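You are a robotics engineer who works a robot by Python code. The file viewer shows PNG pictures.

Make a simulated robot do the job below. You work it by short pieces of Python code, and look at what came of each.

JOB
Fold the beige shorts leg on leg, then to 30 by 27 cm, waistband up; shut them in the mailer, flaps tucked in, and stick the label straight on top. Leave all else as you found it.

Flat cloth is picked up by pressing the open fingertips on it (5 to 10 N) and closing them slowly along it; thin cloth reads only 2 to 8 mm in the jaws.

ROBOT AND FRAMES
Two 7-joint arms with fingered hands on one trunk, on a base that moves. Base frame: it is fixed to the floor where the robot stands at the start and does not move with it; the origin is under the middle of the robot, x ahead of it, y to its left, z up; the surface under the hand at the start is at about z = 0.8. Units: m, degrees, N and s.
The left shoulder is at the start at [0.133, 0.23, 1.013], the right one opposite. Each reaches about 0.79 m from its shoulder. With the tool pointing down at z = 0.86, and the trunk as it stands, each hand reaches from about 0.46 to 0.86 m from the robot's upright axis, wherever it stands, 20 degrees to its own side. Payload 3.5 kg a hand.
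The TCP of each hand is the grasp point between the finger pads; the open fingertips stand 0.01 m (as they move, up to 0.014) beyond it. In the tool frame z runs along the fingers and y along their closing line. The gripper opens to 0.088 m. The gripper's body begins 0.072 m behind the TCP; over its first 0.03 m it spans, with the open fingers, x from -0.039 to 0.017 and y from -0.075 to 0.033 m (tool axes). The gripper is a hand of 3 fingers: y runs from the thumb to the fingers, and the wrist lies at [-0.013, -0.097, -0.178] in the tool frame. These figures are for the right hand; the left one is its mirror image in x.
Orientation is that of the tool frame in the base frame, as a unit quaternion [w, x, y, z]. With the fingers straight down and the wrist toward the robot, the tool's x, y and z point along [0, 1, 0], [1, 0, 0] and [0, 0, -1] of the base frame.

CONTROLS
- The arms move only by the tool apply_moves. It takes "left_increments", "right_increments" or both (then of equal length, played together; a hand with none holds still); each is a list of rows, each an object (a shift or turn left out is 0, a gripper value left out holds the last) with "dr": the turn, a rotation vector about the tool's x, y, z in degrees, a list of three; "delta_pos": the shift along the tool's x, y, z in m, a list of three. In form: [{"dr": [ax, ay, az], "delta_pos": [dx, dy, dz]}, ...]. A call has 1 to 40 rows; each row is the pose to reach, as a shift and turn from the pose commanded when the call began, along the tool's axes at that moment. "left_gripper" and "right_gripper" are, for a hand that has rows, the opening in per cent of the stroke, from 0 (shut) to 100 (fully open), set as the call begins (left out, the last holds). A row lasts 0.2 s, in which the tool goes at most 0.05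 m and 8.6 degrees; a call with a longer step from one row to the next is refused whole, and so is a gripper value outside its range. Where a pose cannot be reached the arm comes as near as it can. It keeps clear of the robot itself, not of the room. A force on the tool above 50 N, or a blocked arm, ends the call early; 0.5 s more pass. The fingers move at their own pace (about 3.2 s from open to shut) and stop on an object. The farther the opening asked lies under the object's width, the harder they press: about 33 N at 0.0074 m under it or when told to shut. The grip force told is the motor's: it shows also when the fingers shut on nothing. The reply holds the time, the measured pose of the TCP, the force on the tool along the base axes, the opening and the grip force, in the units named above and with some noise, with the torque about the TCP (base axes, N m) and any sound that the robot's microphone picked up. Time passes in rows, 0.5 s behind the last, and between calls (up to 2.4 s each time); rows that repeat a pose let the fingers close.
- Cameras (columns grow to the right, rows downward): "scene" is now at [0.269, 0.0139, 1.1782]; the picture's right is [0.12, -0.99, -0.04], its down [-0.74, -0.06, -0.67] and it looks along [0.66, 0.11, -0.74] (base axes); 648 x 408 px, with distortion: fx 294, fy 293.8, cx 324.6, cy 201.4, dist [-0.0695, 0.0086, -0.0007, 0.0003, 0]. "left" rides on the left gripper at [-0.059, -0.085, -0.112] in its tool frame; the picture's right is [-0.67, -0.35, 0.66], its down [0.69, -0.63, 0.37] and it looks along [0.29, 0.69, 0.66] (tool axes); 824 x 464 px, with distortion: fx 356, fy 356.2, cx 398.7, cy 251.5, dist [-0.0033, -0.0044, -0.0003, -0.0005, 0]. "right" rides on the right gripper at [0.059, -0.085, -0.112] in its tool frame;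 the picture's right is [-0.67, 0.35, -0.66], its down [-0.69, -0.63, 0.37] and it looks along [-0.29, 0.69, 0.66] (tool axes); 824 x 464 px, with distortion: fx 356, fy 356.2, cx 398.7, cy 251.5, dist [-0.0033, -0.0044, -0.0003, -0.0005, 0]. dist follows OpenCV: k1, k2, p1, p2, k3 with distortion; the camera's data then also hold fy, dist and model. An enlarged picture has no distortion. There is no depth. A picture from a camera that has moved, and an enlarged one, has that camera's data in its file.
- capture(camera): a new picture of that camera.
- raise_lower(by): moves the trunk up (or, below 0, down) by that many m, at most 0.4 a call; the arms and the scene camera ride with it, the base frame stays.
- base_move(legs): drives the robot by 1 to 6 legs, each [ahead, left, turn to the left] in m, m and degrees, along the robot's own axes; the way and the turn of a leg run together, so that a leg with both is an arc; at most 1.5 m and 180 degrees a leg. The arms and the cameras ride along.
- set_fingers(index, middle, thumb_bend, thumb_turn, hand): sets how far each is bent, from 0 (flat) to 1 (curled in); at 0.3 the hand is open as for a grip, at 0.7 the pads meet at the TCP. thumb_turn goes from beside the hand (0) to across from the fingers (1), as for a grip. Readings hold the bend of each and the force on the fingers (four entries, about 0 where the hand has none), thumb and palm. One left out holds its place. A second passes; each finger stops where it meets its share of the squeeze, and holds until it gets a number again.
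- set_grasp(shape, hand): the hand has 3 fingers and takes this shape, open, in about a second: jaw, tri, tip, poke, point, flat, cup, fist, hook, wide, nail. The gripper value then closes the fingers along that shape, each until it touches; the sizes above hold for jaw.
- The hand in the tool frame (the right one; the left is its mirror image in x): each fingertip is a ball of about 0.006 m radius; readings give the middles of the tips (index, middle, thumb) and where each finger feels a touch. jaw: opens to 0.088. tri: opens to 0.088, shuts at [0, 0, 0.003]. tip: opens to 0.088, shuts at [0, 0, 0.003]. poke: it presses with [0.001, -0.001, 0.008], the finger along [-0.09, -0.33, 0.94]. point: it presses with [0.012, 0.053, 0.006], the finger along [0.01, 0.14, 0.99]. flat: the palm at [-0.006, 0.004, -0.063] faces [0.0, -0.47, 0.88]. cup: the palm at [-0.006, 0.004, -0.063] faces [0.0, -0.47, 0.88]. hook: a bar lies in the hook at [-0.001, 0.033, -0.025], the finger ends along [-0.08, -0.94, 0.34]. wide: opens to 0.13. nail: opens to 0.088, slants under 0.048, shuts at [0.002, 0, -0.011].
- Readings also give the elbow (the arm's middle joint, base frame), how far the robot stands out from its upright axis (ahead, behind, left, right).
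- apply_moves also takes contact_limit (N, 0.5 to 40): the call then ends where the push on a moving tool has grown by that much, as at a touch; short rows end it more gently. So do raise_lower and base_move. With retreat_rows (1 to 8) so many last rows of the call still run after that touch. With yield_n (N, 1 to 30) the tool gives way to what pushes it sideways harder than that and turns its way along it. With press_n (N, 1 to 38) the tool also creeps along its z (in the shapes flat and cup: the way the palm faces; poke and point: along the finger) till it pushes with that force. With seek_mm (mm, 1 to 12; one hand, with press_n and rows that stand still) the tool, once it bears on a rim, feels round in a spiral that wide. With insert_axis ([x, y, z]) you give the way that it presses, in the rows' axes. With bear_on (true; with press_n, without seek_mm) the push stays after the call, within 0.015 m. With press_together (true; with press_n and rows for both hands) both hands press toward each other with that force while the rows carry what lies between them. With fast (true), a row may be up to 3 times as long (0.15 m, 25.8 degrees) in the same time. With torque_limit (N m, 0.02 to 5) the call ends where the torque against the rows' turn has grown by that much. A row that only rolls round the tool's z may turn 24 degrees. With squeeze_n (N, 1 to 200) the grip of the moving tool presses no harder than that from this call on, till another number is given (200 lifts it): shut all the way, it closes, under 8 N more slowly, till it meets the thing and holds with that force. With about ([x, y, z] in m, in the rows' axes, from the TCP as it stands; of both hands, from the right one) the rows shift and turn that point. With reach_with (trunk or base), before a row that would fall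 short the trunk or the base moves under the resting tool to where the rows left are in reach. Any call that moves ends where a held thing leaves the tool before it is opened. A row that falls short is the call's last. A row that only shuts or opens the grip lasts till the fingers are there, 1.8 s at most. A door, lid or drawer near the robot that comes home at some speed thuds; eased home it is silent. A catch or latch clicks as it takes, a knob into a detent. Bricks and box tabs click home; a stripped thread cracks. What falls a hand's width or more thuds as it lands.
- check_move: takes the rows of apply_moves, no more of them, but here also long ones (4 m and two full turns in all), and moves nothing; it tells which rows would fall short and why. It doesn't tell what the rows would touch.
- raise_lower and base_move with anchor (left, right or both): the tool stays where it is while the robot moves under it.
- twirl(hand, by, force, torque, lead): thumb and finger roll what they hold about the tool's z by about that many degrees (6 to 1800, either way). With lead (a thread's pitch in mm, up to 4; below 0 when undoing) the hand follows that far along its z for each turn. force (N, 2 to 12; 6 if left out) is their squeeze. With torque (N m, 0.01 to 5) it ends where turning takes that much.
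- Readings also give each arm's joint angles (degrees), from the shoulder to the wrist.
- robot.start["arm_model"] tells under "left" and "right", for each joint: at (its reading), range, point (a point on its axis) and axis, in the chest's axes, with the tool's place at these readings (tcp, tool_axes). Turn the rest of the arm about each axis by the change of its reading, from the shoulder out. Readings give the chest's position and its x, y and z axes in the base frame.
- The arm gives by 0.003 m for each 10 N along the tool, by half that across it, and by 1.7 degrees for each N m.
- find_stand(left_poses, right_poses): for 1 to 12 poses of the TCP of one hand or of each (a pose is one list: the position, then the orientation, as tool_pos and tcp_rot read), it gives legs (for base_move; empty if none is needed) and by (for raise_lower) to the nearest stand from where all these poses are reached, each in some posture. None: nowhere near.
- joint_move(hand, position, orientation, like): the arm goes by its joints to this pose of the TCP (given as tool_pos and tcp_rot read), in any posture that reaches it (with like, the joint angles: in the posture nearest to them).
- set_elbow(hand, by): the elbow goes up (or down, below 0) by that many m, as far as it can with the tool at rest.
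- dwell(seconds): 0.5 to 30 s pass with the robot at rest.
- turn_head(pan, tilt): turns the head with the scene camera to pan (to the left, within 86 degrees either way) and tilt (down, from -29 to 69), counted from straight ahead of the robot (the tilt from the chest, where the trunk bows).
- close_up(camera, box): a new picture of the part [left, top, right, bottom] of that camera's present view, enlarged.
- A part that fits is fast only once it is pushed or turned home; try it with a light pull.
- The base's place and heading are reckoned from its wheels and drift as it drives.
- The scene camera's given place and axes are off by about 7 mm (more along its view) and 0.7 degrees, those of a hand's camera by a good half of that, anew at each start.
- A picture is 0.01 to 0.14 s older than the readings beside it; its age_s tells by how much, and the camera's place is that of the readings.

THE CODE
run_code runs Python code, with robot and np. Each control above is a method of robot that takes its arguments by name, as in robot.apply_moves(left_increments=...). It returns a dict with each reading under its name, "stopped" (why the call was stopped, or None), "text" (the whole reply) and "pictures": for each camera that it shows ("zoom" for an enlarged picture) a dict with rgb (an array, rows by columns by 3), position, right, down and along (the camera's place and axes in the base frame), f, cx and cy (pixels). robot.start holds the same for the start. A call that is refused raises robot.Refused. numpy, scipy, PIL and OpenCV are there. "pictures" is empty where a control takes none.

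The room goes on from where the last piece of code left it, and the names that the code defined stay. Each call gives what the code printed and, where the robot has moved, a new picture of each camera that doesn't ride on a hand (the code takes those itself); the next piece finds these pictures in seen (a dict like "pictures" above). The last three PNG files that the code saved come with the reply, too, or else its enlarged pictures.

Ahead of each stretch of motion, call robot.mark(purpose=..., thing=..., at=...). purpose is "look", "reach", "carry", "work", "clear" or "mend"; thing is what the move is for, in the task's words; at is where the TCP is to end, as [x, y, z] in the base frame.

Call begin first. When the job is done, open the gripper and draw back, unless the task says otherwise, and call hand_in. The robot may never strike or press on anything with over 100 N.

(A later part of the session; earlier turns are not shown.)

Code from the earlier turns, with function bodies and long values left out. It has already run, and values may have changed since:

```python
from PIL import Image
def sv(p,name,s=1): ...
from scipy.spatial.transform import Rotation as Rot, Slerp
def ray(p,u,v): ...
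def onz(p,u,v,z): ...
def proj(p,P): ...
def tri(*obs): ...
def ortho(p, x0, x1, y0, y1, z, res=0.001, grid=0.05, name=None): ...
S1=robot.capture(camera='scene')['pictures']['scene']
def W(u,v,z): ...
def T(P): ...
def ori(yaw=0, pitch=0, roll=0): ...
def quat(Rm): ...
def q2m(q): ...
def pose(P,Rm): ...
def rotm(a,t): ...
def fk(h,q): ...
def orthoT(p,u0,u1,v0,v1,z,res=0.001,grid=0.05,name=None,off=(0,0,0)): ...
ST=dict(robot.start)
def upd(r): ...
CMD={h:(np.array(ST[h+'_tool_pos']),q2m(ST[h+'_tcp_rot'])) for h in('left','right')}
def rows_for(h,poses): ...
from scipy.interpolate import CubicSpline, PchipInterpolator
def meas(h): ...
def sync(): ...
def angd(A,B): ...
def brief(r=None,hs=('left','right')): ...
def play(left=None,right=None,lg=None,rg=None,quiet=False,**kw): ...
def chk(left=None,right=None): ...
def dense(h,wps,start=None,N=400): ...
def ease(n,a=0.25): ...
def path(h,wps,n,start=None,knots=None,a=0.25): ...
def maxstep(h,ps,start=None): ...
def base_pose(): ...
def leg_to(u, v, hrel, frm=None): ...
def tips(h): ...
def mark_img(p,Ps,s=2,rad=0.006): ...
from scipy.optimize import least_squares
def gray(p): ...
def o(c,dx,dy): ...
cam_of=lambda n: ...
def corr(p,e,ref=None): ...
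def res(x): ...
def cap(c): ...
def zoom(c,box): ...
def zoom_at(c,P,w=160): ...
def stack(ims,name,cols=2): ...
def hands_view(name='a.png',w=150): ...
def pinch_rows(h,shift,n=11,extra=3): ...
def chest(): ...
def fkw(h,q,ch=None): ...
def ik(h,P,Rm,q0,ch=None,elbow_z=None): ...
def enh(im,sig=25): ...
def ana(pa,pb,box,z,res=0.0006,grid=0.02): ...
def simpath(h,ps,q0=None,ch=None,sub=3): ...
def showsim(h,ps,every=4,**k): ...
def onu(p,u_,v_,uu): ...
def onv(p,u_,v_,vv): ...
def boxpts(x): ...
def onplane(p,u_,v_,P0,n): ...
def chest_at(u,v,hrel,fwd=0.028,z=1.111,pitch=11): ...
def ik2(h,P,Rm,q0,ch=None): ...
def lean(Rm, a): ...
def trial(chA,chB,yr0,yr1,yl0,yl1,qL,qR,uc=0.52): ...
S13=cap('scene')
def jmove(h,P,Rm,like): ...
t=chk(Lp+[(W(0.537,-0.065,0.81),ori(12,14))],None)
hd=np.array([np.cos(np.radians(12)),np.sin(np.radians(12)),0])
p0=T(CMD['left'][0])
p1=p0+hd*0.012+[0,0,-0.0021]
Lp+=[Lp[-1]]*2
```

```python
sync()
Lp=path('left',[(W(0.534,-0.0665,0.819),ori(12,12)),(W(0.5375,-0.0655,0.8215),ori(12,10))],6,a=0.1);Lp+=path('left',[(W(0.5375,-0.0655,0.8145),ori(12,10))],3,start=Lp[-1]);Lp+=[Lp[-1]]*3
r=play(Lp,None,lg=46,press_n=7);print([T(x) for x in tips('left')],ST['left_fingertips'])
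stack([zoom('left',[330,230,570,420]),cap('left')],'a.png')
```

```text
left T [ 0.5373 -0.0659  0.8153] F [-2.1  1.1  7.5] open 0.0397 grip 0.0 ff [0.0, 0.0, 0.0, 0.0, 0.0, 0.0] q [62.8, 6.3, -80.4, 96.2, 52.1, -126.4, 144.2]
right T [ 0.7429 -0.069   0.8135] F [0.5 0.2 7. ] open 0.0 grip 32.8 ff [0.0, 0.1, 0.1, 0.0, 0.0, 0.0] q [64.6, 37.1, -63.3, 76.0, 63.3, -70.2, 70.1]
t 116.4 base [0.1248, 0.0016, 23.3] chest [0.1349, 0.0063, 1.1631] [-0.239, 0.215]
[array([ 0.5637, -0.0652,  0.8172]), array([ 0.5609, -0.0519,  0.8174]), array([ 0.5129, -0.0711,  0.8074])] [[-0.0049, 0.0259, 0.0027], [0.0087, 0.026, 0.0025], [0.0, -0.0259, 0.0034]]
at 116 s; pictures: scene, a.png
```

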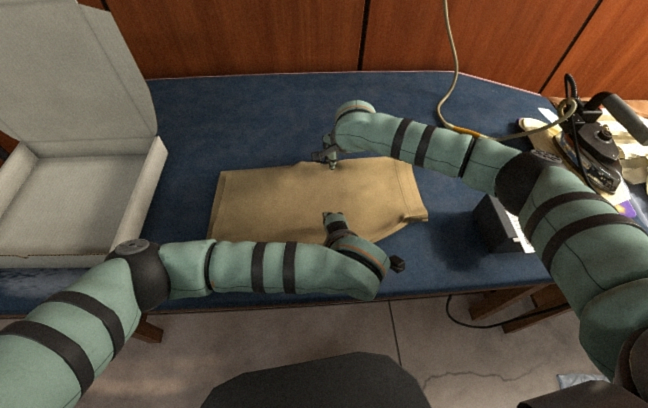

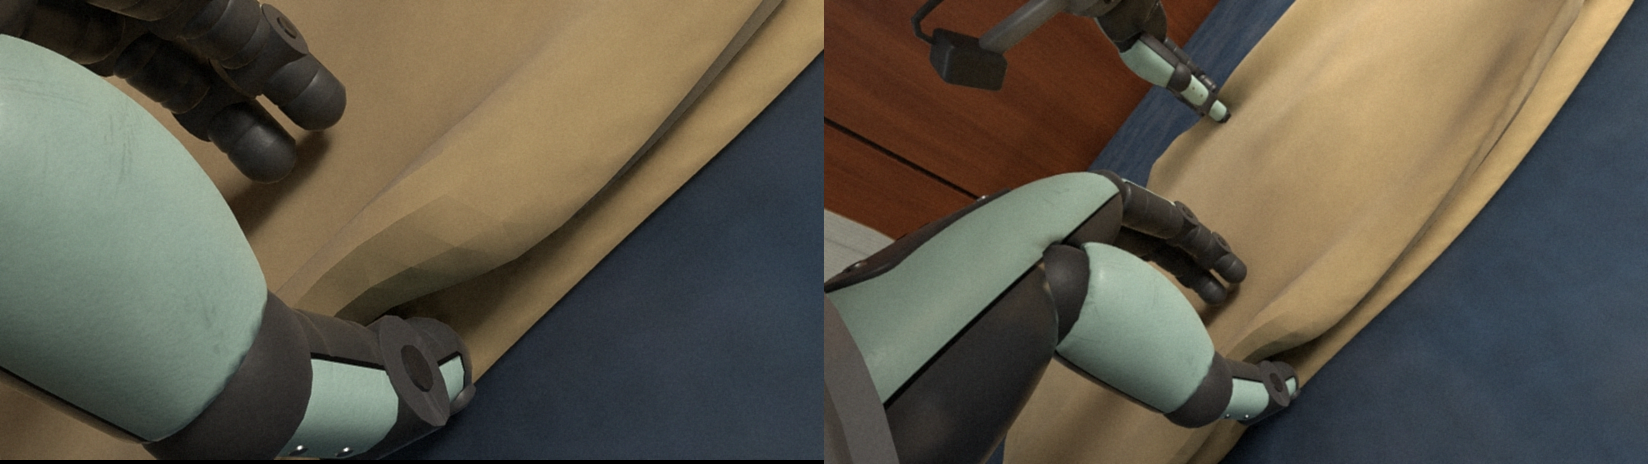

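```python
p0=T(CMD['left'][0]);p1=p0+hd*0.018
Lp=path('left',[(W(*p1),ori(12,10))],6,a=0.1)
r=play(Lp,None,press_n=7);print([T(x) for x in tips('left')],ST['left_fingertips'])
stack([zoom('left',[330,230,570,420]),cap('left')],'a.png')
```

```text
left T [ 0.5542 -0.0619  0.8149] F [-4.4  1.3  2.1] open 0.04 grip 0.1 ff [0.0, 0.1, 0.0, 0.0, 0.1, 0.1] q [64.4, 7.1, -80.2, 94.1, 51.1, -122.0, 141.3]
right T [ 0.7429 -0.069   0.8135] F [0.4 0.3 7. ] open 0.0 grip 32.8 ff [0.1, 0.0, 0.1, 0.0, 0.0, 0.0] q [64.6, 37.2, -63.3, 76.1, 63.3, -70.2, 70.2]
t 118.1 base [0.1248, 0.0016, 23.3] chest [0.1351, 0.0063, 1.1631] [-0.239, 0.215]
[array([ 0.5806, -0.0612,  0.8168]), array([ 0.5778, -0.0479,  0.8171]), array([ 0.5298, -0.067 ,  0.8088])] [[-0.0049, 0.0259, 0.0027], [0.0087, 0.026, 0.0025], [0.0002, -0.0256, 0.0016]]
at 118 s; pictures: scene, a.png
```

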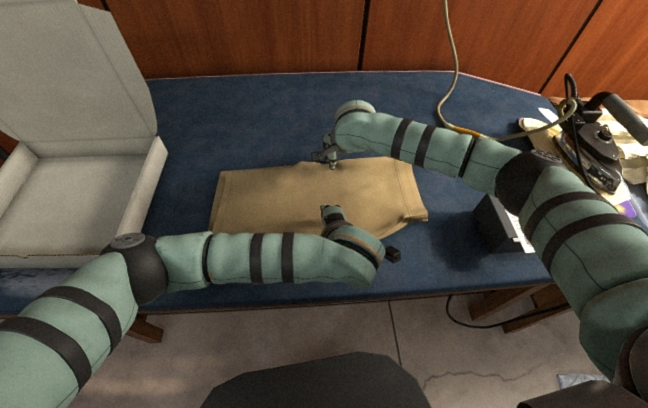

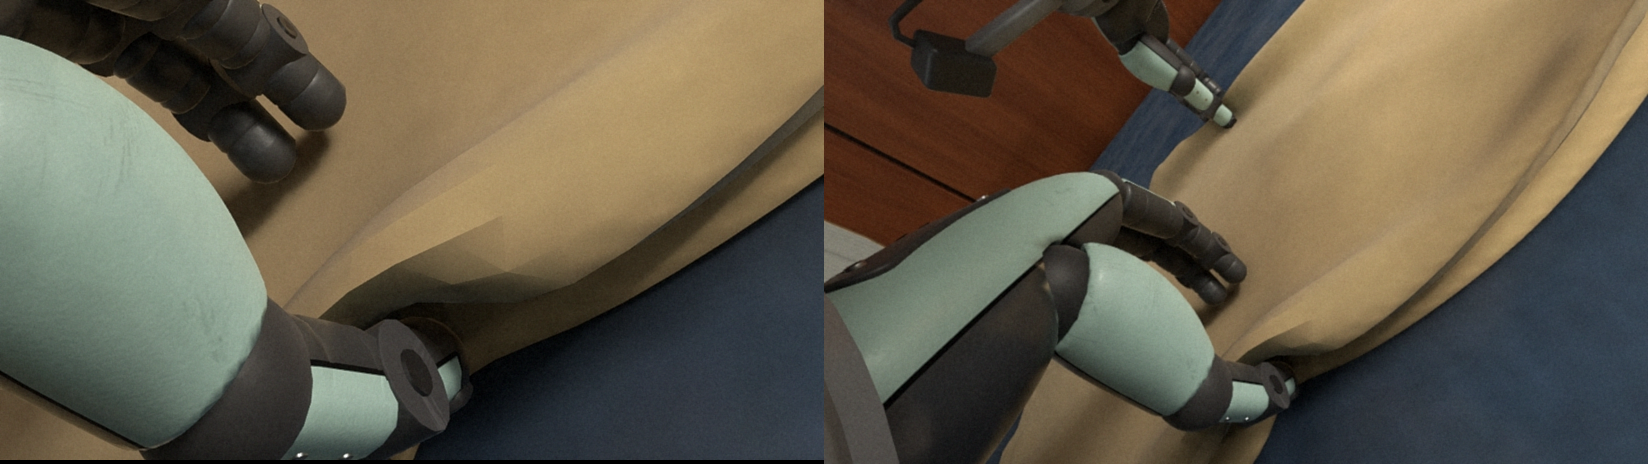

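```python
p0=T(CMD['left'][0]);p1=p0-hd*0.002+[0,0,-0.0042]
Lp=path('left',[(W(*p1),ori(12,10))],5,a=0.02);Lp+=[Lp[-1]]*5
r=play(Lp,None,lg=0);print([T(x) for x in tips('left')],ST['left_fingertips'])
stack([zoom('left',[330,210,570,400]),cap('left')],'a.png')
```

```text
left T [ 0.5539 -0.0612  0.8141] F [ 0.4  3.5 10.4] open 0.0 grip 32.9 ff [0.0, 0.0, 0.0, 0.0, 0.1, 0.0] q [64.1, 7.2, -80.3, 94.2, 50.5, -122.0, 141.4]
right T [ 0.743  -0.0689  0.8133] F [0.3 0.  6.9] open 0.0 grip 33.3 ff [0.0, 0.0, 0.0, 0.1, 0.1, 0.0] q [64.6, 37.1, -63.3, 76.0, 63.3, -70.2, 70.2]
t 122.6 base [0.1248, 0.0016, 23.3] chest [0.135, 0.0067, 1.1632] [-0.239, 0.215]
[array([ 0.5577, -0.0659,  0.8116]), array([ 0.5556, -0.052 ,  0.8102]), array([ 0.5448, -0.0636,  0.8106])] [[-0.0054, 0.0022, 0.003], [0.0086, 0.0028, 0.0045], [-0.0005, -0.0099, 0.0017]]
at 123 s; pictures: scene, a.png
```

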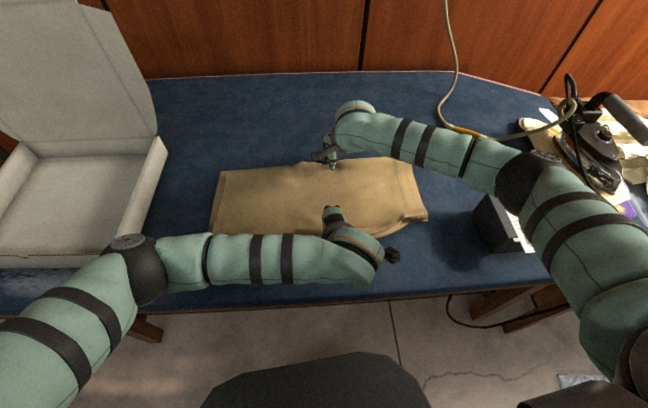

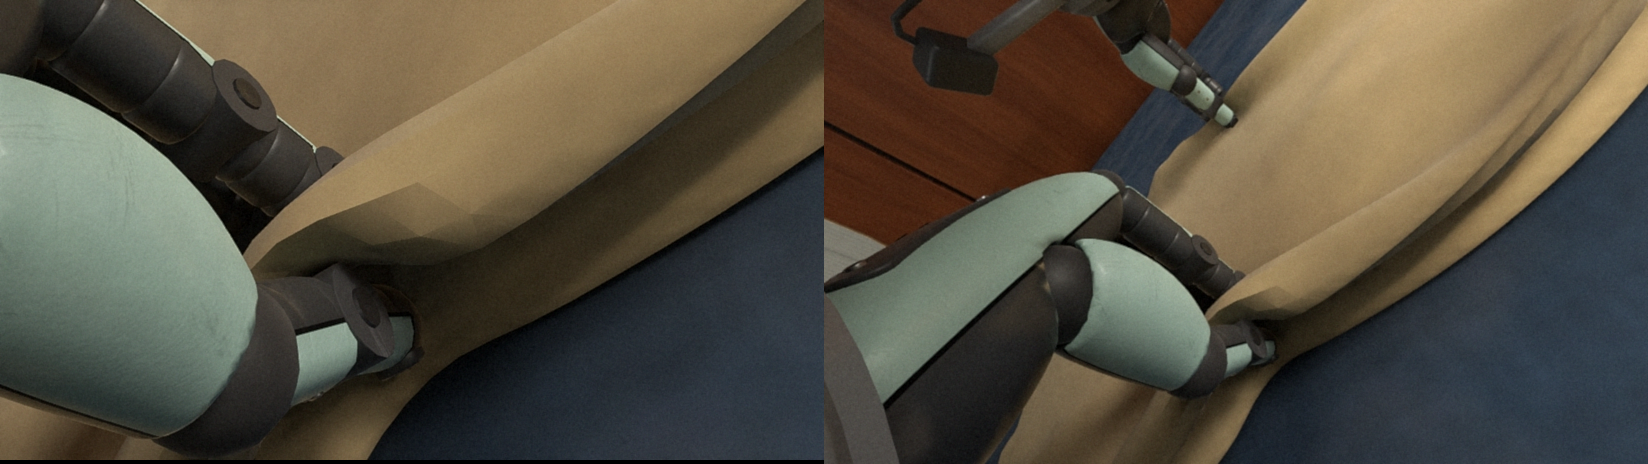

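```python
robot.mark(purpose='work',thing='beige shorts: second fold',at=[float(x) for x in W(0.74,-0.067,1.13)])
Lp=path('left',[(W(0.553,-0.063,0.885),ori(8,8))],9,a=0.4)
Rp=path('right',[(W(0.743,-0.067,0.885),ori(15,-5))],9,a=0.4)
r=play(Lp,Rp)
hands_view(w=200);stack([cap('left'),cap('right')],'b.png')
```

```text
left T [ 0.5519 -0.0637  0.8812] F [-0.7  2.  -0.6] open 0.0 grip 32.9 ff [0.0, 0.0, 0.0, 0.1, 0.0, 0.0] q [67.0, 9.0, -71.6, 102.9, 61.7, -131.9, 139.0]
right T [ 0.7431 -0.0674  0.8828] F [-1.6  0.1 -0.9] open 0.0 grip 32.7 ff [0.1, 0.0, 0.0, 0.0, 0.0, 0.0] q [69.6, 41.4, -60.4, 83.1, 71.8, -80.1, 73.7]
t 125.5 base [0.1248, 0.0016, 23.3] chest [0.1368, 0.0069, 1.1625] [-0.239, 0.215]
at 126 s; pictures: scene, a.png, b.png
```

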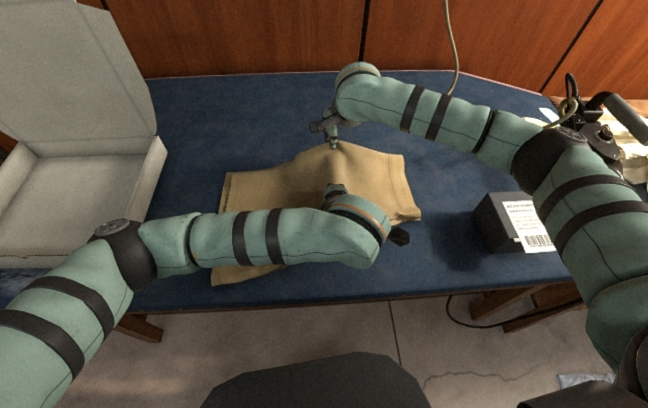

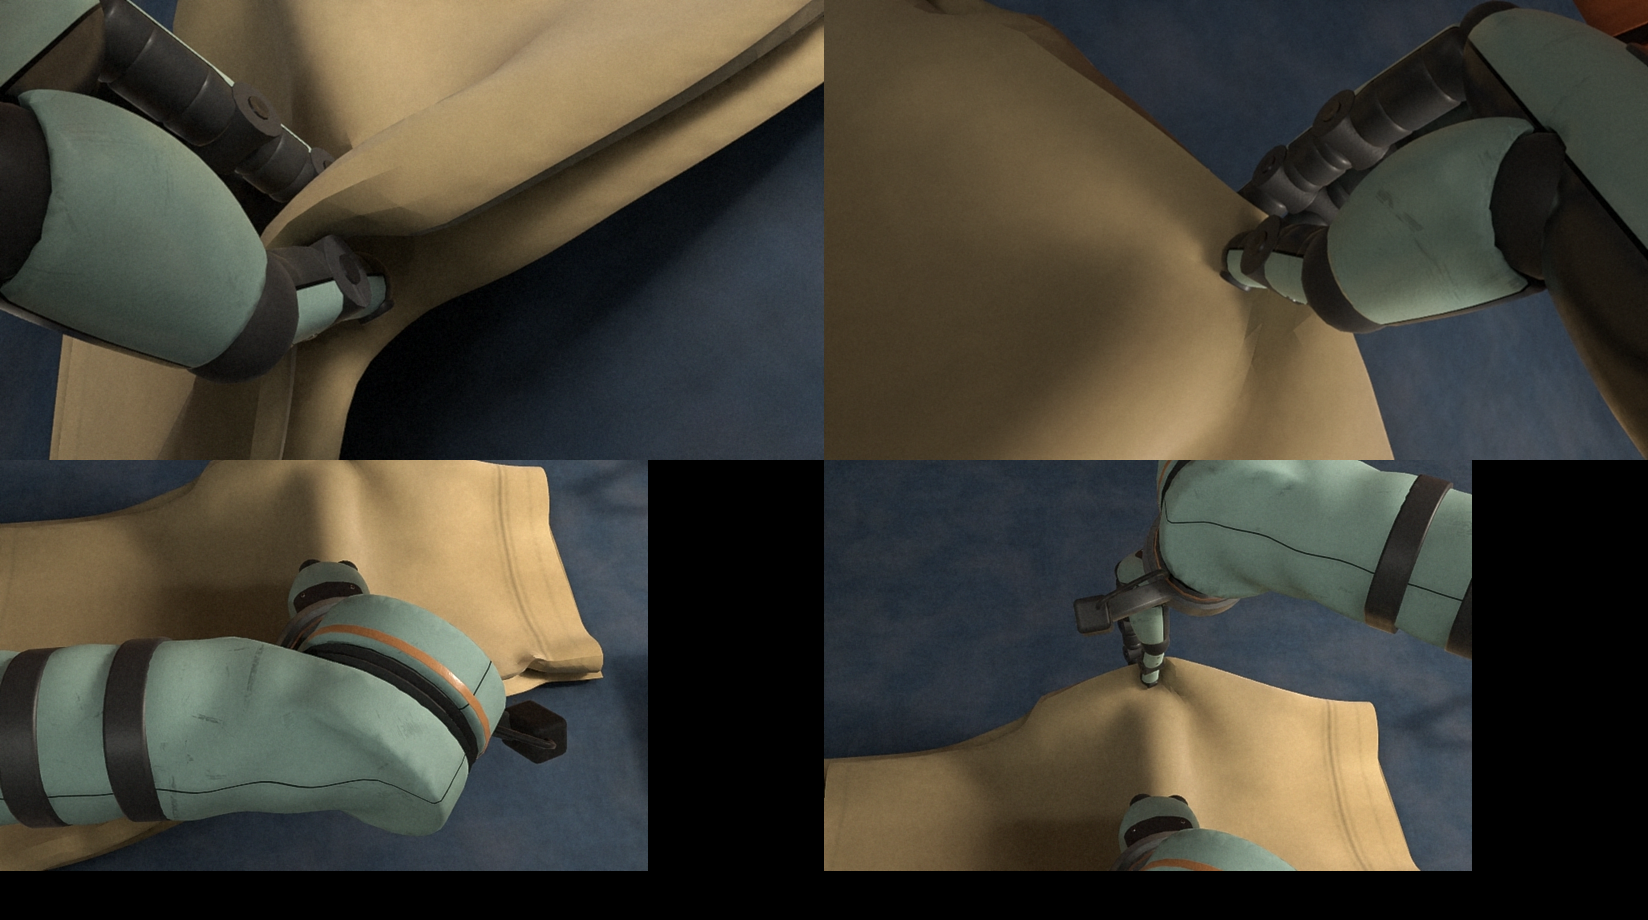

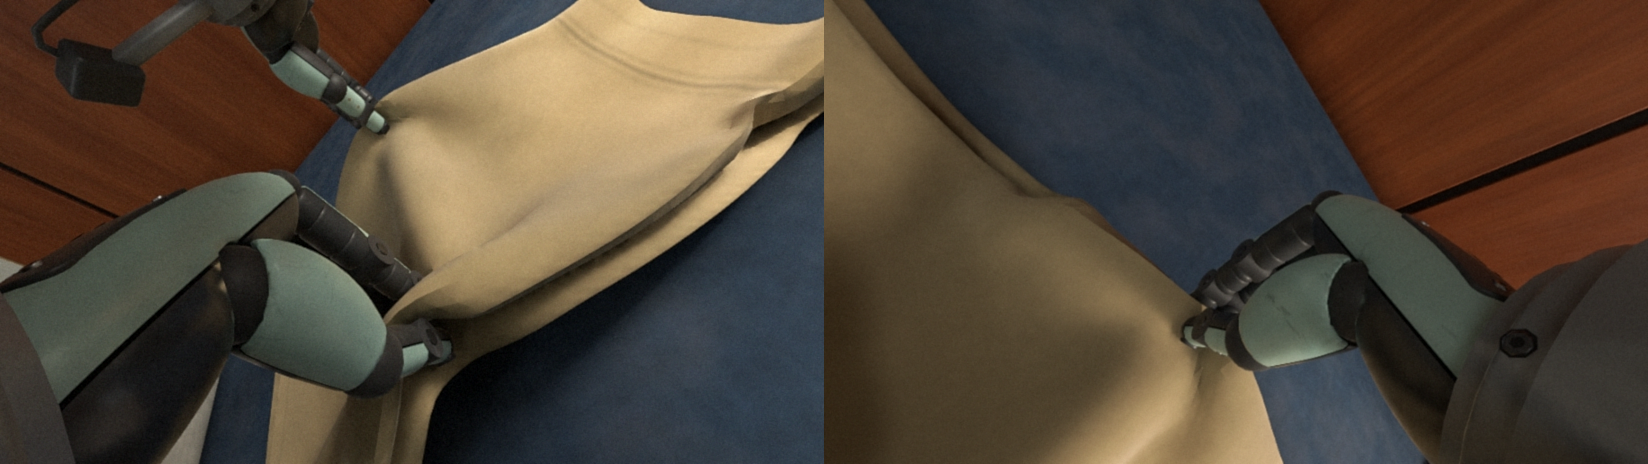

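```python
def pair(mid,ang,z,half=0.0955):
    an=np.radians(ang);d=np.array([-np.cos(an),np.sin(an)])*half
    return W(*(np.array(mid)+d),z),W(*(np.array(mid)-d),z)
keys=[((0.648,-0.065),0,1.0,5,15),((0.648,-0.06),4,1.10,0,14),((0.635,-0.01),35,1.155,-24,0),((0.60,0.055),75,1.17,-51,-20)]
kn=[0,1.1,2.1,3.4,4.9]
Lw=[(pair(m,a,z)[0],ori(yl,5)) for m,a,z,yl,yr in keys];Rw=[(pair(m,a,z)[1],ori(yr,0)) for m,a,z,yl,yr in keys]
def pairpath(keys,kn,n,start,a=0.15):
    # keys: (mid_u,mid_v,ang,z,half,Rleft,Rright)
    K=np.array([start[:5]]+[k[:5] for k in keys],float);s=np.array(kn,float)/kn[-1]
    sp=PchipInterpolator(s,K);sl=Slerp(s,Rot.from_matrix(np.array([start[5]]+[k[5] for k in keys])));sr=Slerp(s,Rot.from_matrix(np.array([start[6]]+[k[6] for k in keys])))
    L_,R_=[],[]
    for x in np.clip(ease(n,a),0,1):
        k=sp(x);a_,b_=pair(k[:2],k[2],k[3],k[4]);L_.append((a_,sl(x).as_matrix()));R_.append((b_,sr(x).as_matrix()))
    return L_,R_
def pairstate():
    l,r_=T(CMD['left'][0]),T(CMD['right'][0]);d=(l-r_)[:2]
    return [(l[0]+r_[0])/2,(l[1]+r_[1])/2,np.degrees(np.arctan2(d[1],-d[0])),(l[2]+r_[2])/2,np.linalg.norm(d)/2,CMD['left'][1],CMD['right'][1]]
ps0=pairstate();print(ps0[:5])
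K=[(m[0],m[1],a,z,0.0955,ori(yl,8),ori(yr,0)) for m,a,z,yl,yr in keys]
Lp,Rp=pairpath(K,kn,32,ps0);print(maxstep('left',Lp),maxstep('right',Rp))
chk(Lp,Rp);showsim('left',Lp,5);showsim('right',Rp,5);
```

```text
[np.float64(0.6474926362600353), np.float64(-0.06556758718322393), np.float64(1.1091216381949804), np.float64(0.882), np.float64(0.09559572427676874)]
(np.float64(0.0194), np.float64(3.19)) (np.float64(0.0194), np.float64(2.3))
every row is in reach
l 4 [  71.    9.  -64.  107.   72. -141.  140.] elbow [0.425 0.212 1.032] wrist [ 0.431 -0.066  1.105] err 0.000
l 9 [  81.   11.  -55.  110.   95. -155.  147.] elbow [0.447 0.207 1.089] wrist [ 0.431 -0.058  1.197] err 0.000
l 14 [  88.   15.  -46.  112.  106. -156.  141.] elbow [0.457 0.223 1.135] wrist [ 0.433 -0.028  1.273] err 0.000
l 19 [  77.   19.  -25.  119.  112. -158.  115.] elbow [0.444 0.265 1.096] wrist [0.444 0.075 1.312] err 0.000
l 24 [  71.   19.   -7.  117.  123. -160.   91.] elbow [0.431 0.282 1.066] wrist [0.472 0.168 1.327] err 0.000
l 29 [  69.   22.    4.  109.  136. -163.   74.] elbow [0.425 0.3   1.063] wrist [0.504 0.24  1.333] err 0.000
l 31 [  69.   22.    5.  108.  138. -163.   72.] elbow [0.424 0.303 1.064] wrist [0.509 0.249 1.333] err 0.000
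r 4 [ 74.  44. -59.  87.  76. -85.  76.] elbow [ 0.506 -0.343  1.108] wrist [ 0.661 -0.101  1.124] err 0.000
r 9 [ 82.  47. -56.  90.  85. -93.  79.] elbow [ 0.512 -0.346  1.156] wrist [ 0.653 -0.102  1.213] err 0.000
r 14 [  91.   48.  -55.   87.   95. -102.   83.] elbow [ 0.514 -0.337  1.2  ] wrist [ 0.651 -0.1    1.288] err 0.000
r 19 [  98.   49.  -58.   88.  102. -112.   99.] elbow [ 0.511 -0.33   1.236] wrist [ 0.627 -0.084  1.327] err 0.000
r 24 [ 106.   50.  -66.   94.  112. -121.  121.] elbow [ 0.504 -0.323  1.271] wrist [ 0.587 -0.057  1.342] err 0.000
r 29 [ 117.   49.  -76.  100.  125. -127.  144.] elbow [ 0.49  -0.304  1.315] wrist [ 0.538 -0.022  1.348] err 0.000
r 31 [ 119.   48.  -78.  101.  127. -127.  147.] elbow [ 0.487 -0.299  1.323] wrist [ 0.529 -0.016  1.348] err 0.000
at 126 s; pictures: scene
```

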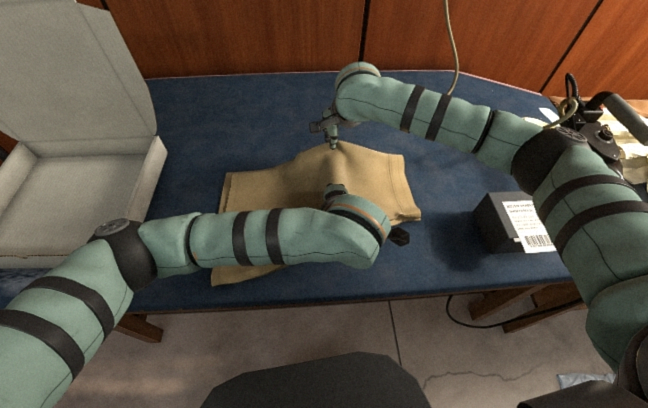

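```python
K=[(m[0],m[1],a,z,0.0955,ori(yl,pl),ori(yr,pr)) for (m,a,z,yl,yr),pl,pr in zip(keys,(12,16,20,22),(-2,0,4,8))]
Lp,Rp=pairpath(K,kn,32,ps0)
t=chk(Lp,Rp);showsim('left',Lp,8)
if 'every' in t:
    robot.mark(purpose='carry',thing='beige shorts',at=[float(x) for x in Rp[-1][0]])
    r=play(Lp,Rp);print(T(ST['left_elbow']),T(ST['right_elbow']))
    stack([cap('left'),cap('right')],'b.png');sv(cap('scene'),'s.png',2)
```

```text
every row is in reach
l 7 [  74.    8.  -59.  110.   81. -153.  145.] elbow [0.433 0.205 1.05 ] wrist [ 0.42  -0.064  1.151] err 0.000
l 15 [  80.   13.  -42.  119.   96. -160.  135.] elbow [0.449 0.223 1.096] wrist [ 0.41  -0.008  1.262] err 0.000
l 23 [  63.   13.   -4.  127.  100. -148.   78.] elbow [0.416 0.258 1.022] wrist [0.438 0.168 1.294] err 0.000
l 31 [  62.   16.   13.  115.  121. -146.   53.] elbow [0.409 0.286 1.022] wrist [0.487 0.277 1.299] err 0.000
left T [0.5727 0.1487 1.1707] F [-0.5 -2.2 -1.5] open 0.0 grip 33.2 ff [0.0, 0.1, 0.1, 0.0, 0.0, 0.0] q [60.5, 45.1, -6.1, 116.4, 112.3, -101.0, 36.2]
right T [ 0.6249 -0.0342  1.1695] F [-0.3  1.3  0.4] open 0.0 grip 33.0 ff [0.0, 0.0, 0.1, 0.0, 0.0, 0.1] q [121.1, 47.9, -80.2, 105.7, 123.1, -129.3, 153.1]
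t 132.3 base [0.1248, 0.0016, 23.3] chest [0.1358, 0.0086, 1.1625] [-0.239, 0.215]
[0.3647 0.4106 1.075 ] [ 0.4826 -0.2929  1.332 ]
at 133 s; pictures: scene, b.png, s.png
```

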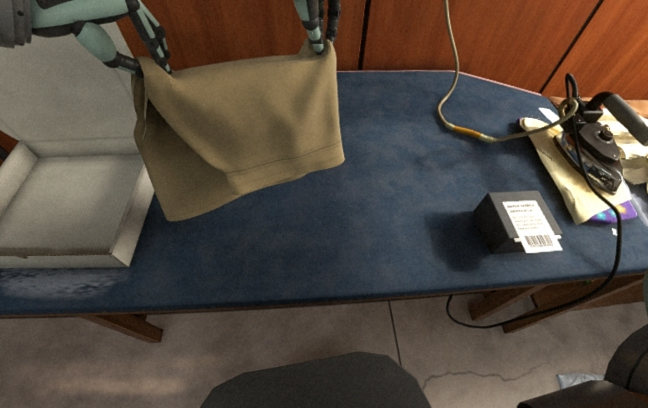

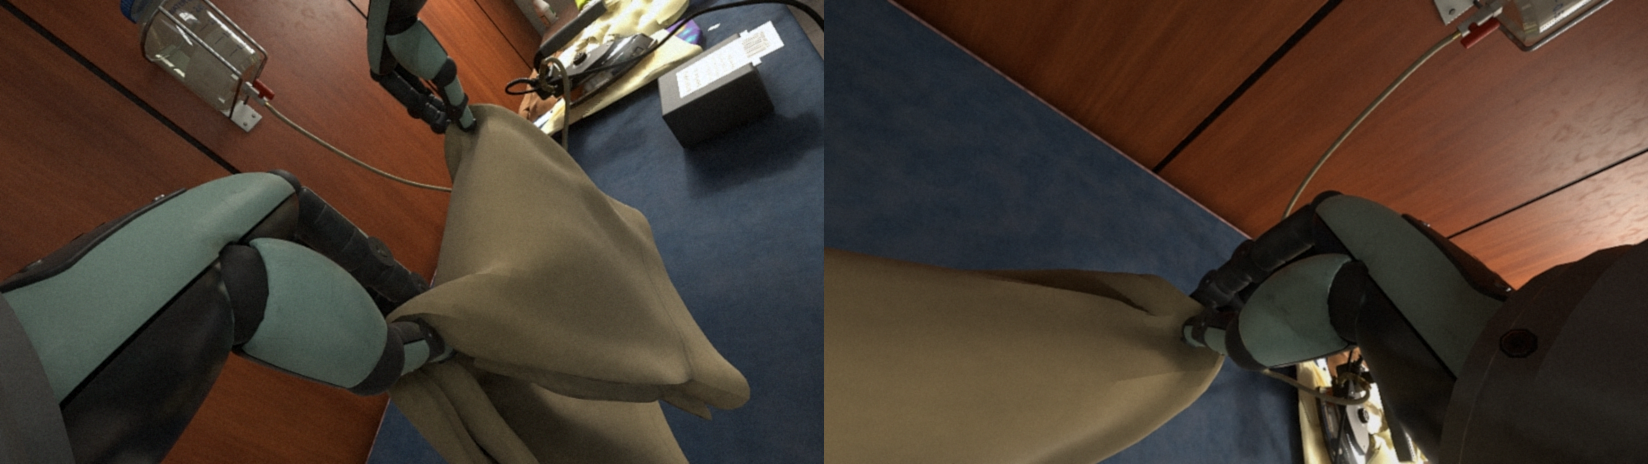

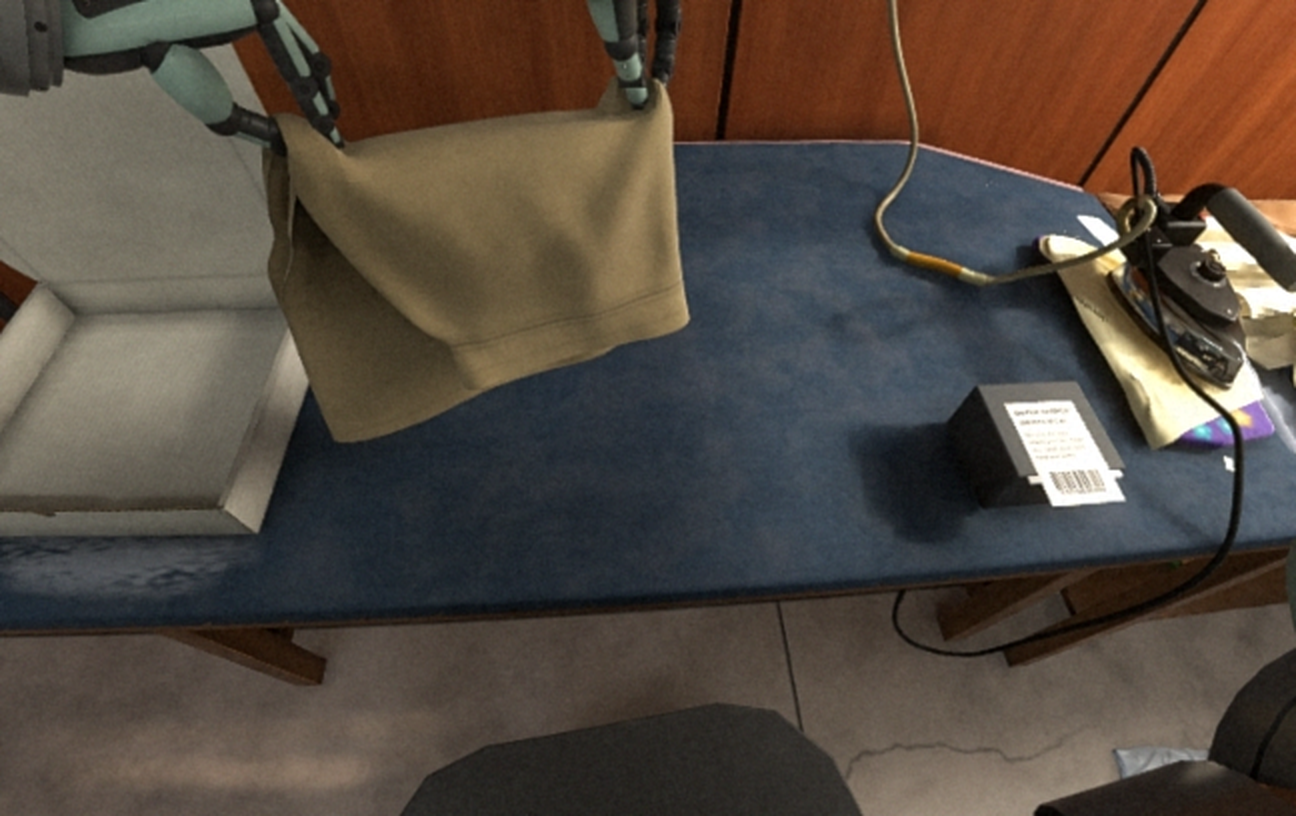

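```python
for n,(a,b) in dict(wood_corner=(193,278),wood2=(120,345),wood3=(30,370),rack_foot=(200,225),leg=(310,356)).items(): print(n,T(onz(S1,a,b,0)).round(2))
print('table end',T(onz(S1,177,235,0.8)).round(3),T(onz(S1,195,213,0.8)).round(3))
im=orthoT(S1,-0.3,1.0,-0.2,1.8,0.0,res=0.002,grid=0.1);im2=orthoT(S13,-0.3,1.0,-0.2,1.8,0.0,res=0.002,grid=0.1)
Image.fromarray(np.vstack([im,im2])).save('a.png')
```

```text
wood_corner [0.53 1.58 0.  ]
wood2 [0.03 1.63 0.  ]
wood3 [-0.38  2.07  0.  ]
rack_foot [0.88 1.98 0.  ]
leg [0.49 0.64 0.  ]
table end [0.411 0.701 0.8  ] [0.488 0.726 0.8  ]
at 133 s; pictures: a.png
```

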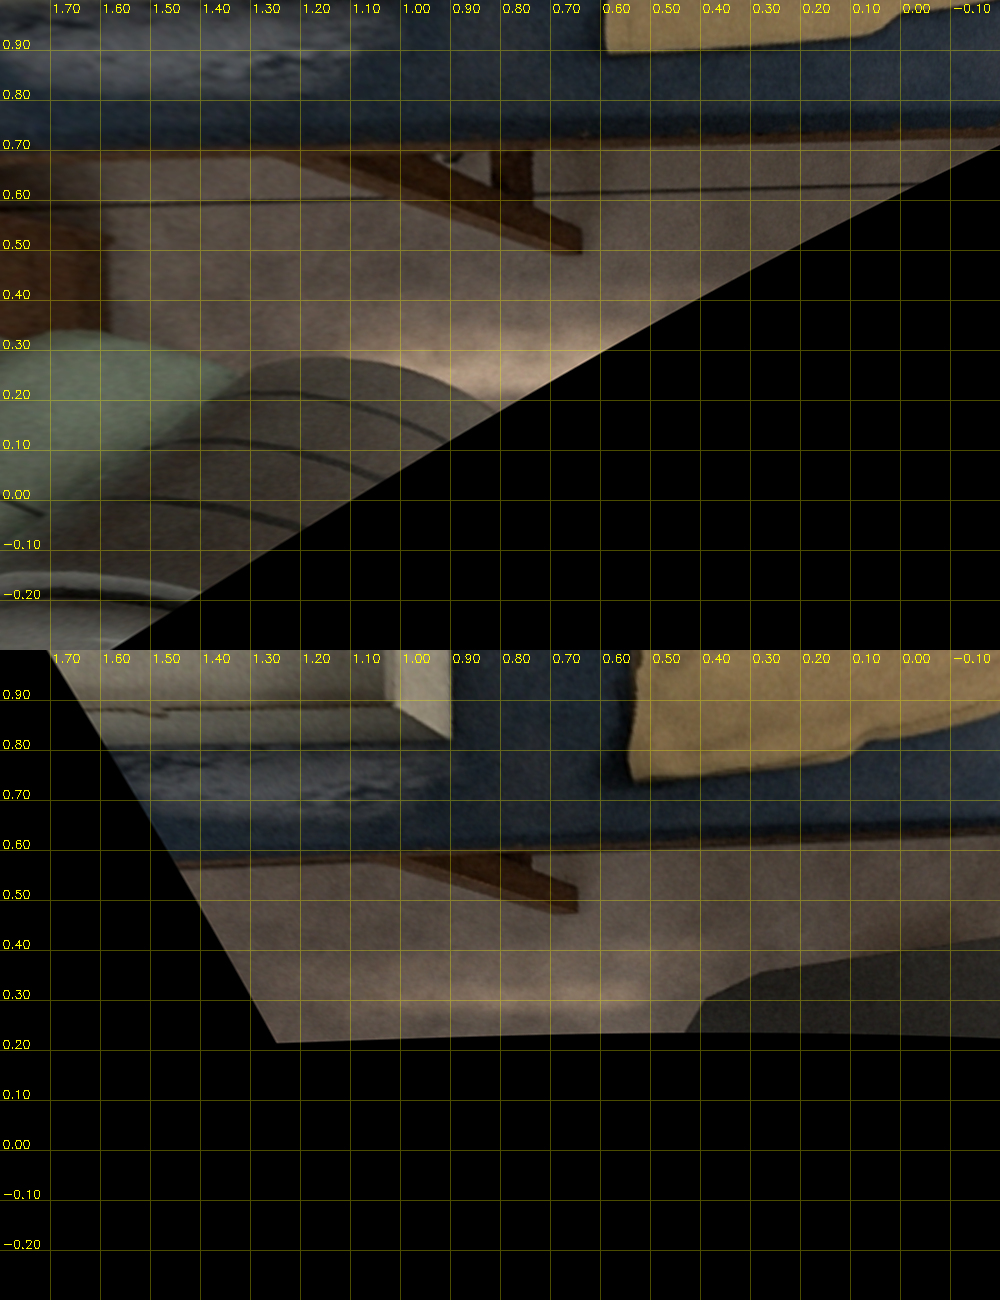

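```python
robot.mark(purpose='carry',thing='beige shorts to the mailer',at=[float(x) for x in W(0.62,0.41,1.17)])
lg=leg_to(0.138,0.545,-7);print(lg)
r=upd(robot.base_move(legs=[lg]));sync();brief(r);print(base_pose(),pairstate()[:5])
r=upd(robot.turn_head(pan=5,tilt=52))
S14=cap('scene');sv(S14,'s.png',2);L12=cap('left');R12=cap('right');stack([L12,R12],'b.png')
```

```text
[0.023639017484550637, 0.5772383366779801, -15.300000000000002]
left T [0.6295 0.579  1.17  ] F [-1.1 -1.1 -0.2] open 0.0 grip 32.7 ff [0.0, 0.0, 0.0, 0.0, 0.0, 0.0] q [60.4, 45.1, -6.1, 116.4, 112.2, -100.9, 36.2]
right T [0.628  0.389  1.1695] F [0.1 1.8 0.4] open 0.0 grip 33.1 ff [0.0, 0.0, 0.1, 0.0, 0.0, 0.0] q [121.1, 47.9, -80.2, 105.8, 123.2, -129.3, 153.2]
t 136.5 base [0.0055, 0.555, 6.9] chest [0.0152, 0.5551, 1.1625] [-0.239, 0.216]
[ 0.149   0.5347 -8.1   ] [np.float64(0.6287452477385091), np.float64(0.4840110313270152), np.float64(90.45905762561155), np.float64(1.16975), np.float64(0.09499276288223224)]
at 138 s; pictures: scene, s.png, b.png
```

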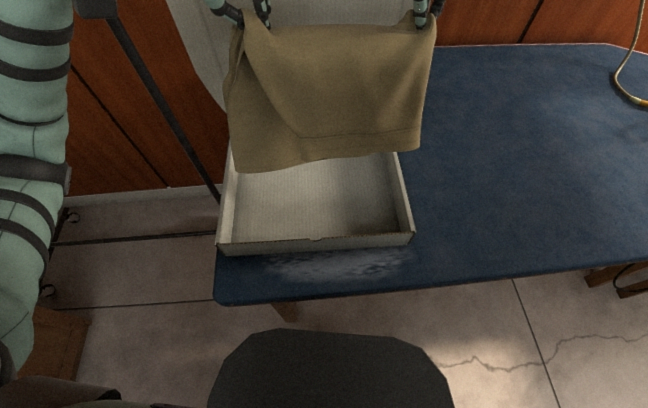

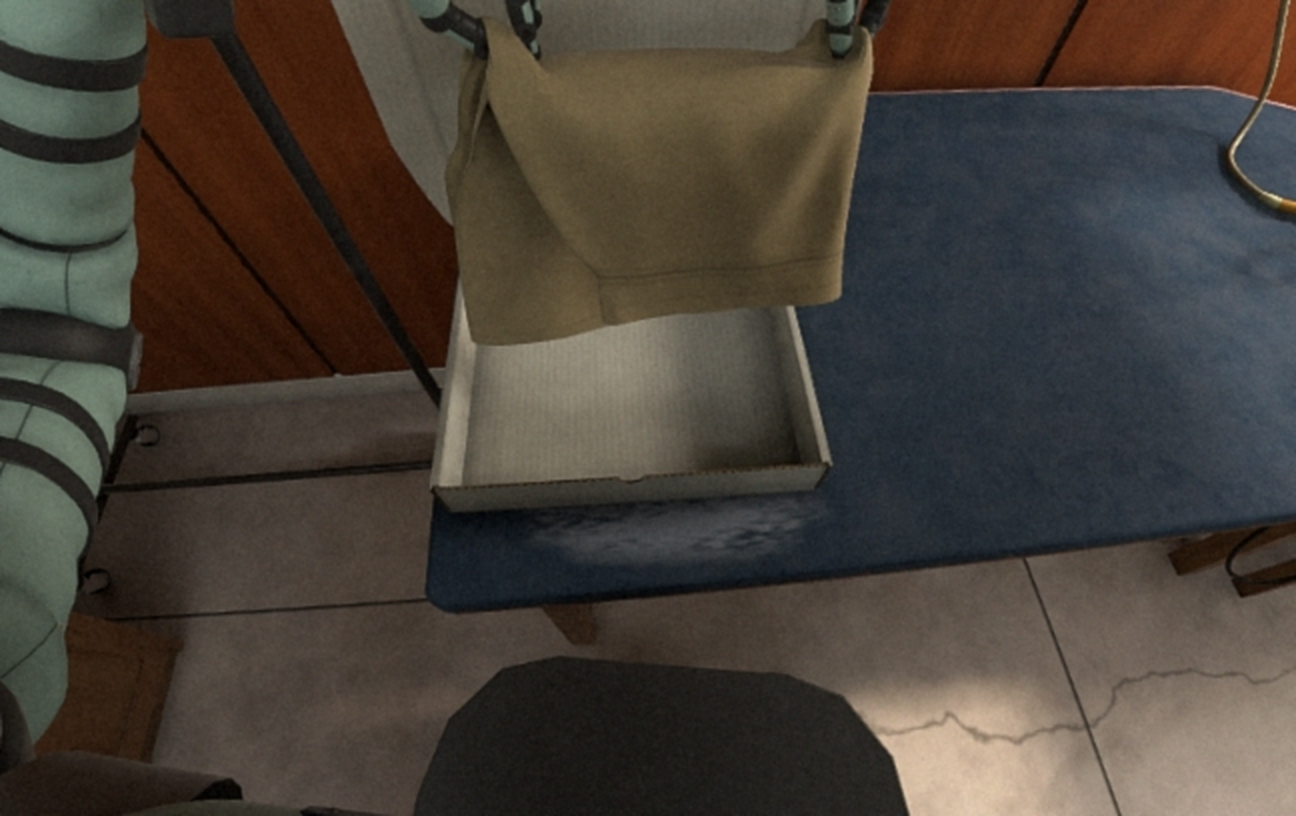

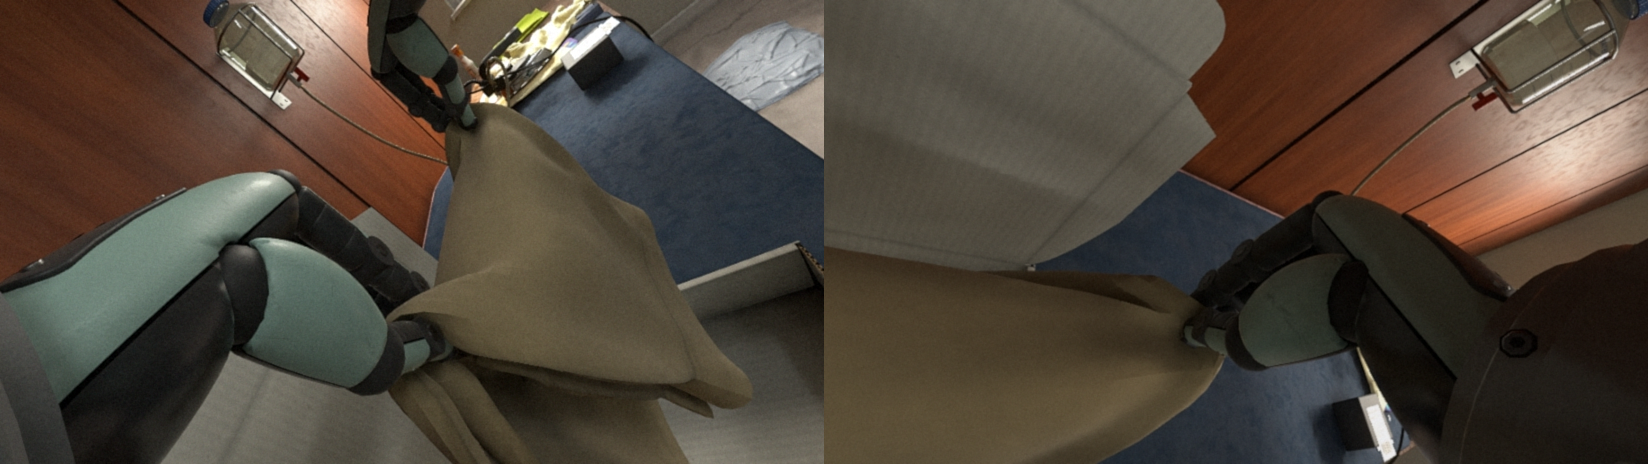

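```python
Zf=zoom('scene',[200,120,430,270]);sv(Zf,'a.png',2)
Zr=zoom('left',[560,150,824,464]);sv(Zr,'b.png',1.5)
print('waist L',[T(x) if i==0 else x for i,x in enumerate(tri((S14,604/2,322/2),(L12,750,390)))])
print('junction',[T(x) if i==0 else x for i,x in enumerate(tri((S14,598/2,277/2),(L12,690,378)))])
print('waist R',[T(x) if i==0 else x for i,x in enumerate(tri((S14,842/2,293/2),(L12,643,215)))])
for z in (0.87,0.89,0.91): print(z,T(onz(S14,474/2,342/2,z)),T(onz(S14,610/2,325/2,z)),T(onz(S14,750/2,308/2,z)))
```

```text
waist L [array([0.5618, 0.5418, 0.9983]), [0.0011, 0.0011]]
junction [array([0.5799, 0.5441, 1.0276]), [0.0005, 0.0005]]
waist R [array([0.5797, 0.3573, 0.9881]), [0.0068, 0.0068]]
0.87 [0.6467 0.6839 0.87  ] [0.6594 0.5448 0.87  ] [0.6728 0.3981 0.87  ]
0.89 [0.6314 0.677  0.89  ] [0.6435 0.5438 0.89  ] [0.6564 0.4032 0.89  ]
0.91 [0.6161 0.6701 0.91  ] [0.6277 0.5427 0.91  ] [0.64   0.4083 0.91  ]
at 140 s; pictures: a.png, b.png
```

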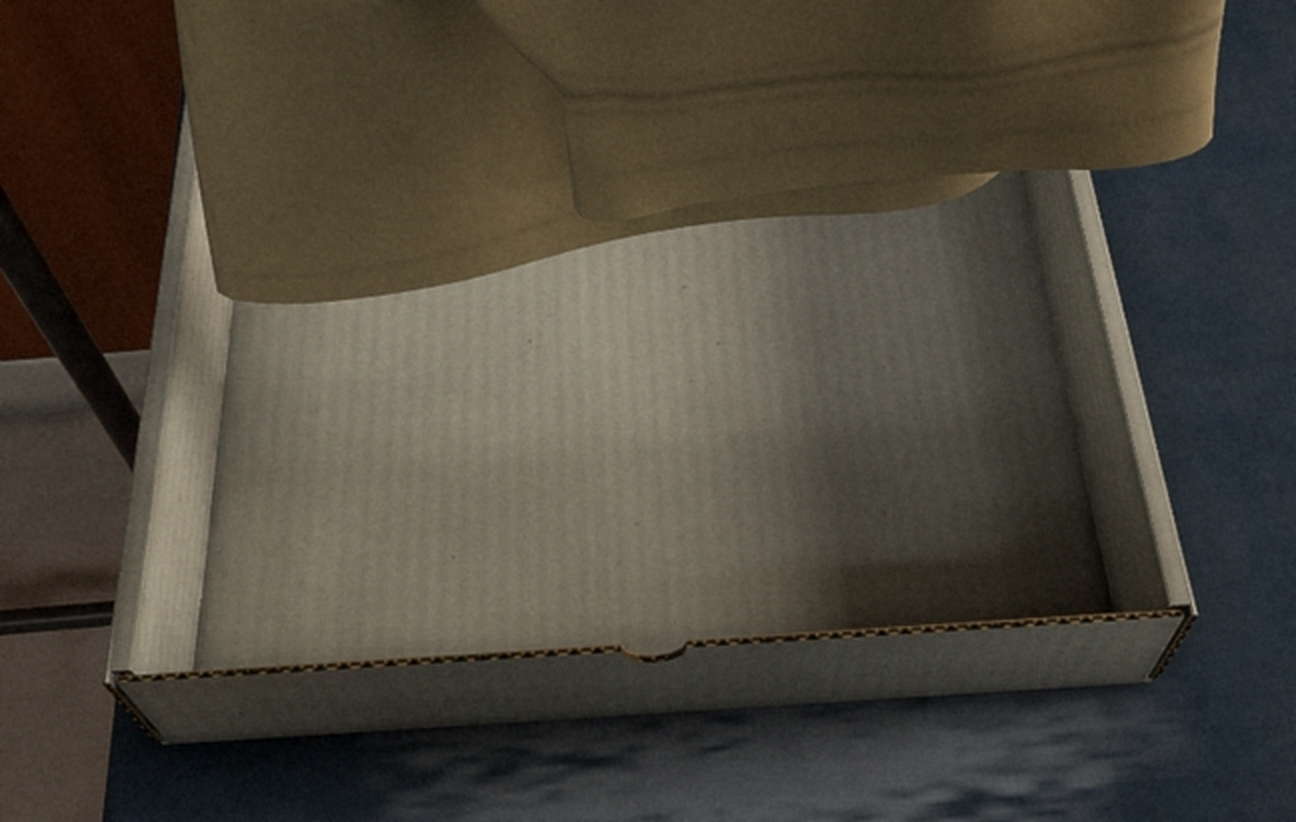

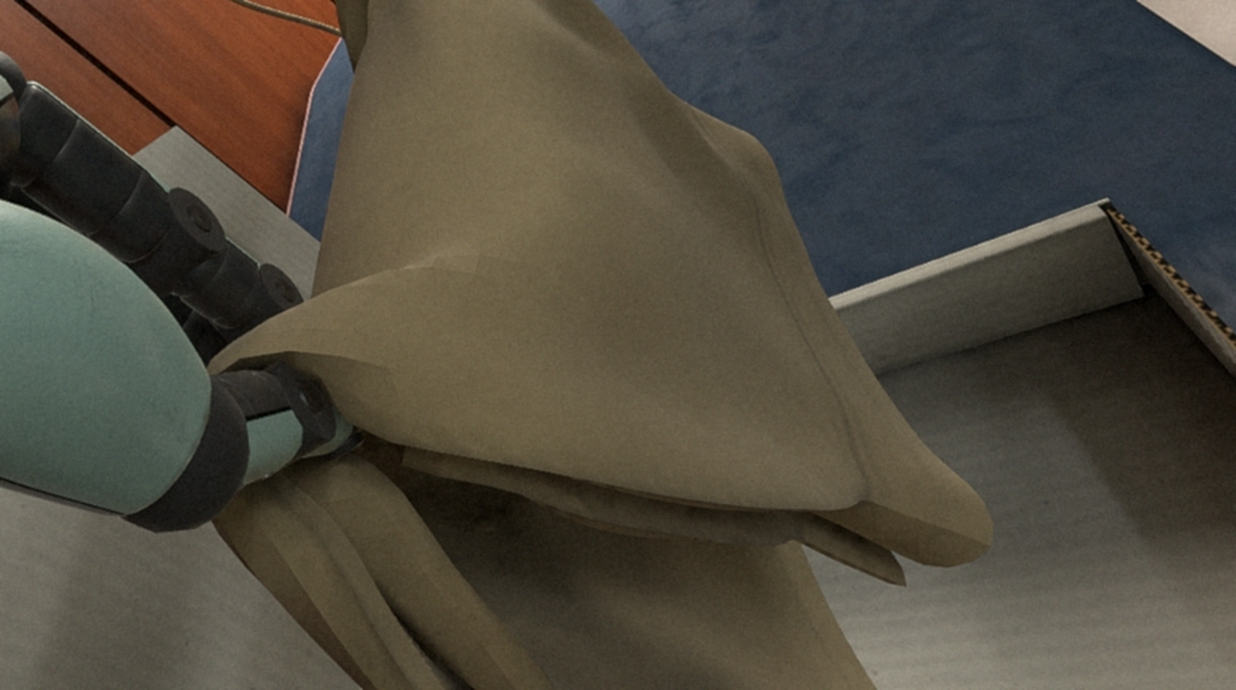

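```python
obs=[(Zf,'nl_t',(107/2,683/2)),(Zf,'nr_t',(1197/2,613/2)),(Zf,'nl_b',(160/2,744/2)),(Zf,'nr_b',(1155/2,681/2)),(Zr,'nr_t',(1108/1.5,199/1.5)),(R12,'fr_t',(210,266))]
s=least_squares(lambda x:np.concatenate([proj(p,boxpts([*x,0.312,0.363,0.06])[k])[0]-np.array(v) for p,k,v in obs]),[0.65,0.53,0]);print(s.x,np.degrees(s.x[2]),s.fun.round(1))
BX=np.array([*s.x,0.312,0.363,0.06]);print({k:T(v).round(3) for k,v in boxpts(BX).items()})
print('inner top front',T(onz(Zf,132/2,672/2,0.86)),T(onz(Zf,1166/2,608/2,0.86)),'inner side far',T(onz(Zf,1070/2,172/2,0.86)),T(onz(Zf,178/2,200/2,0.86)))
print('lid top corner',T(onu(R12,367,80,0.805)),T(onu(R12,391,134,0.805)))
```

```text
[0.648  0.5301 0.007 ] 0.4019720345176642 [ 0.6 -0.4 -0.8  1.5  1.7  0.6 -0.7  1.5 -1.6  2.2 -0.6  2.3]
{'nr_b': array([0.493, 0.348, 0.8  ]), 'nl_b': array([0.491, 0.711, 0.8  ]), 'fr_b': array([0.805, 0.35 , 0.8  ]), 'nr_t': array([0.493, 0.348, 0.86 ]), 'nl_t': array([0.491, 0.711, 0.86 ]), 'fr_t': array([0.805, 0.35 , 0.86 ]), 'fl_t': array([0.803, 0.713, 0.86 ]), 'fl_inb': array([0.8  , 0.705, 0.803])}
inner top front [0.4939 0.7031 0.86  ] [0.4967 0.3568 0.86  ] inner side far [0.6874 0.3562 0.86  ] [0.6955 0.7111 0.86  ]
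lid top corner [0.805  0.3647 1.1725] [0.805  0.3157 1.1469]
at 140 s; pictures: none, as the robot has not moved
```

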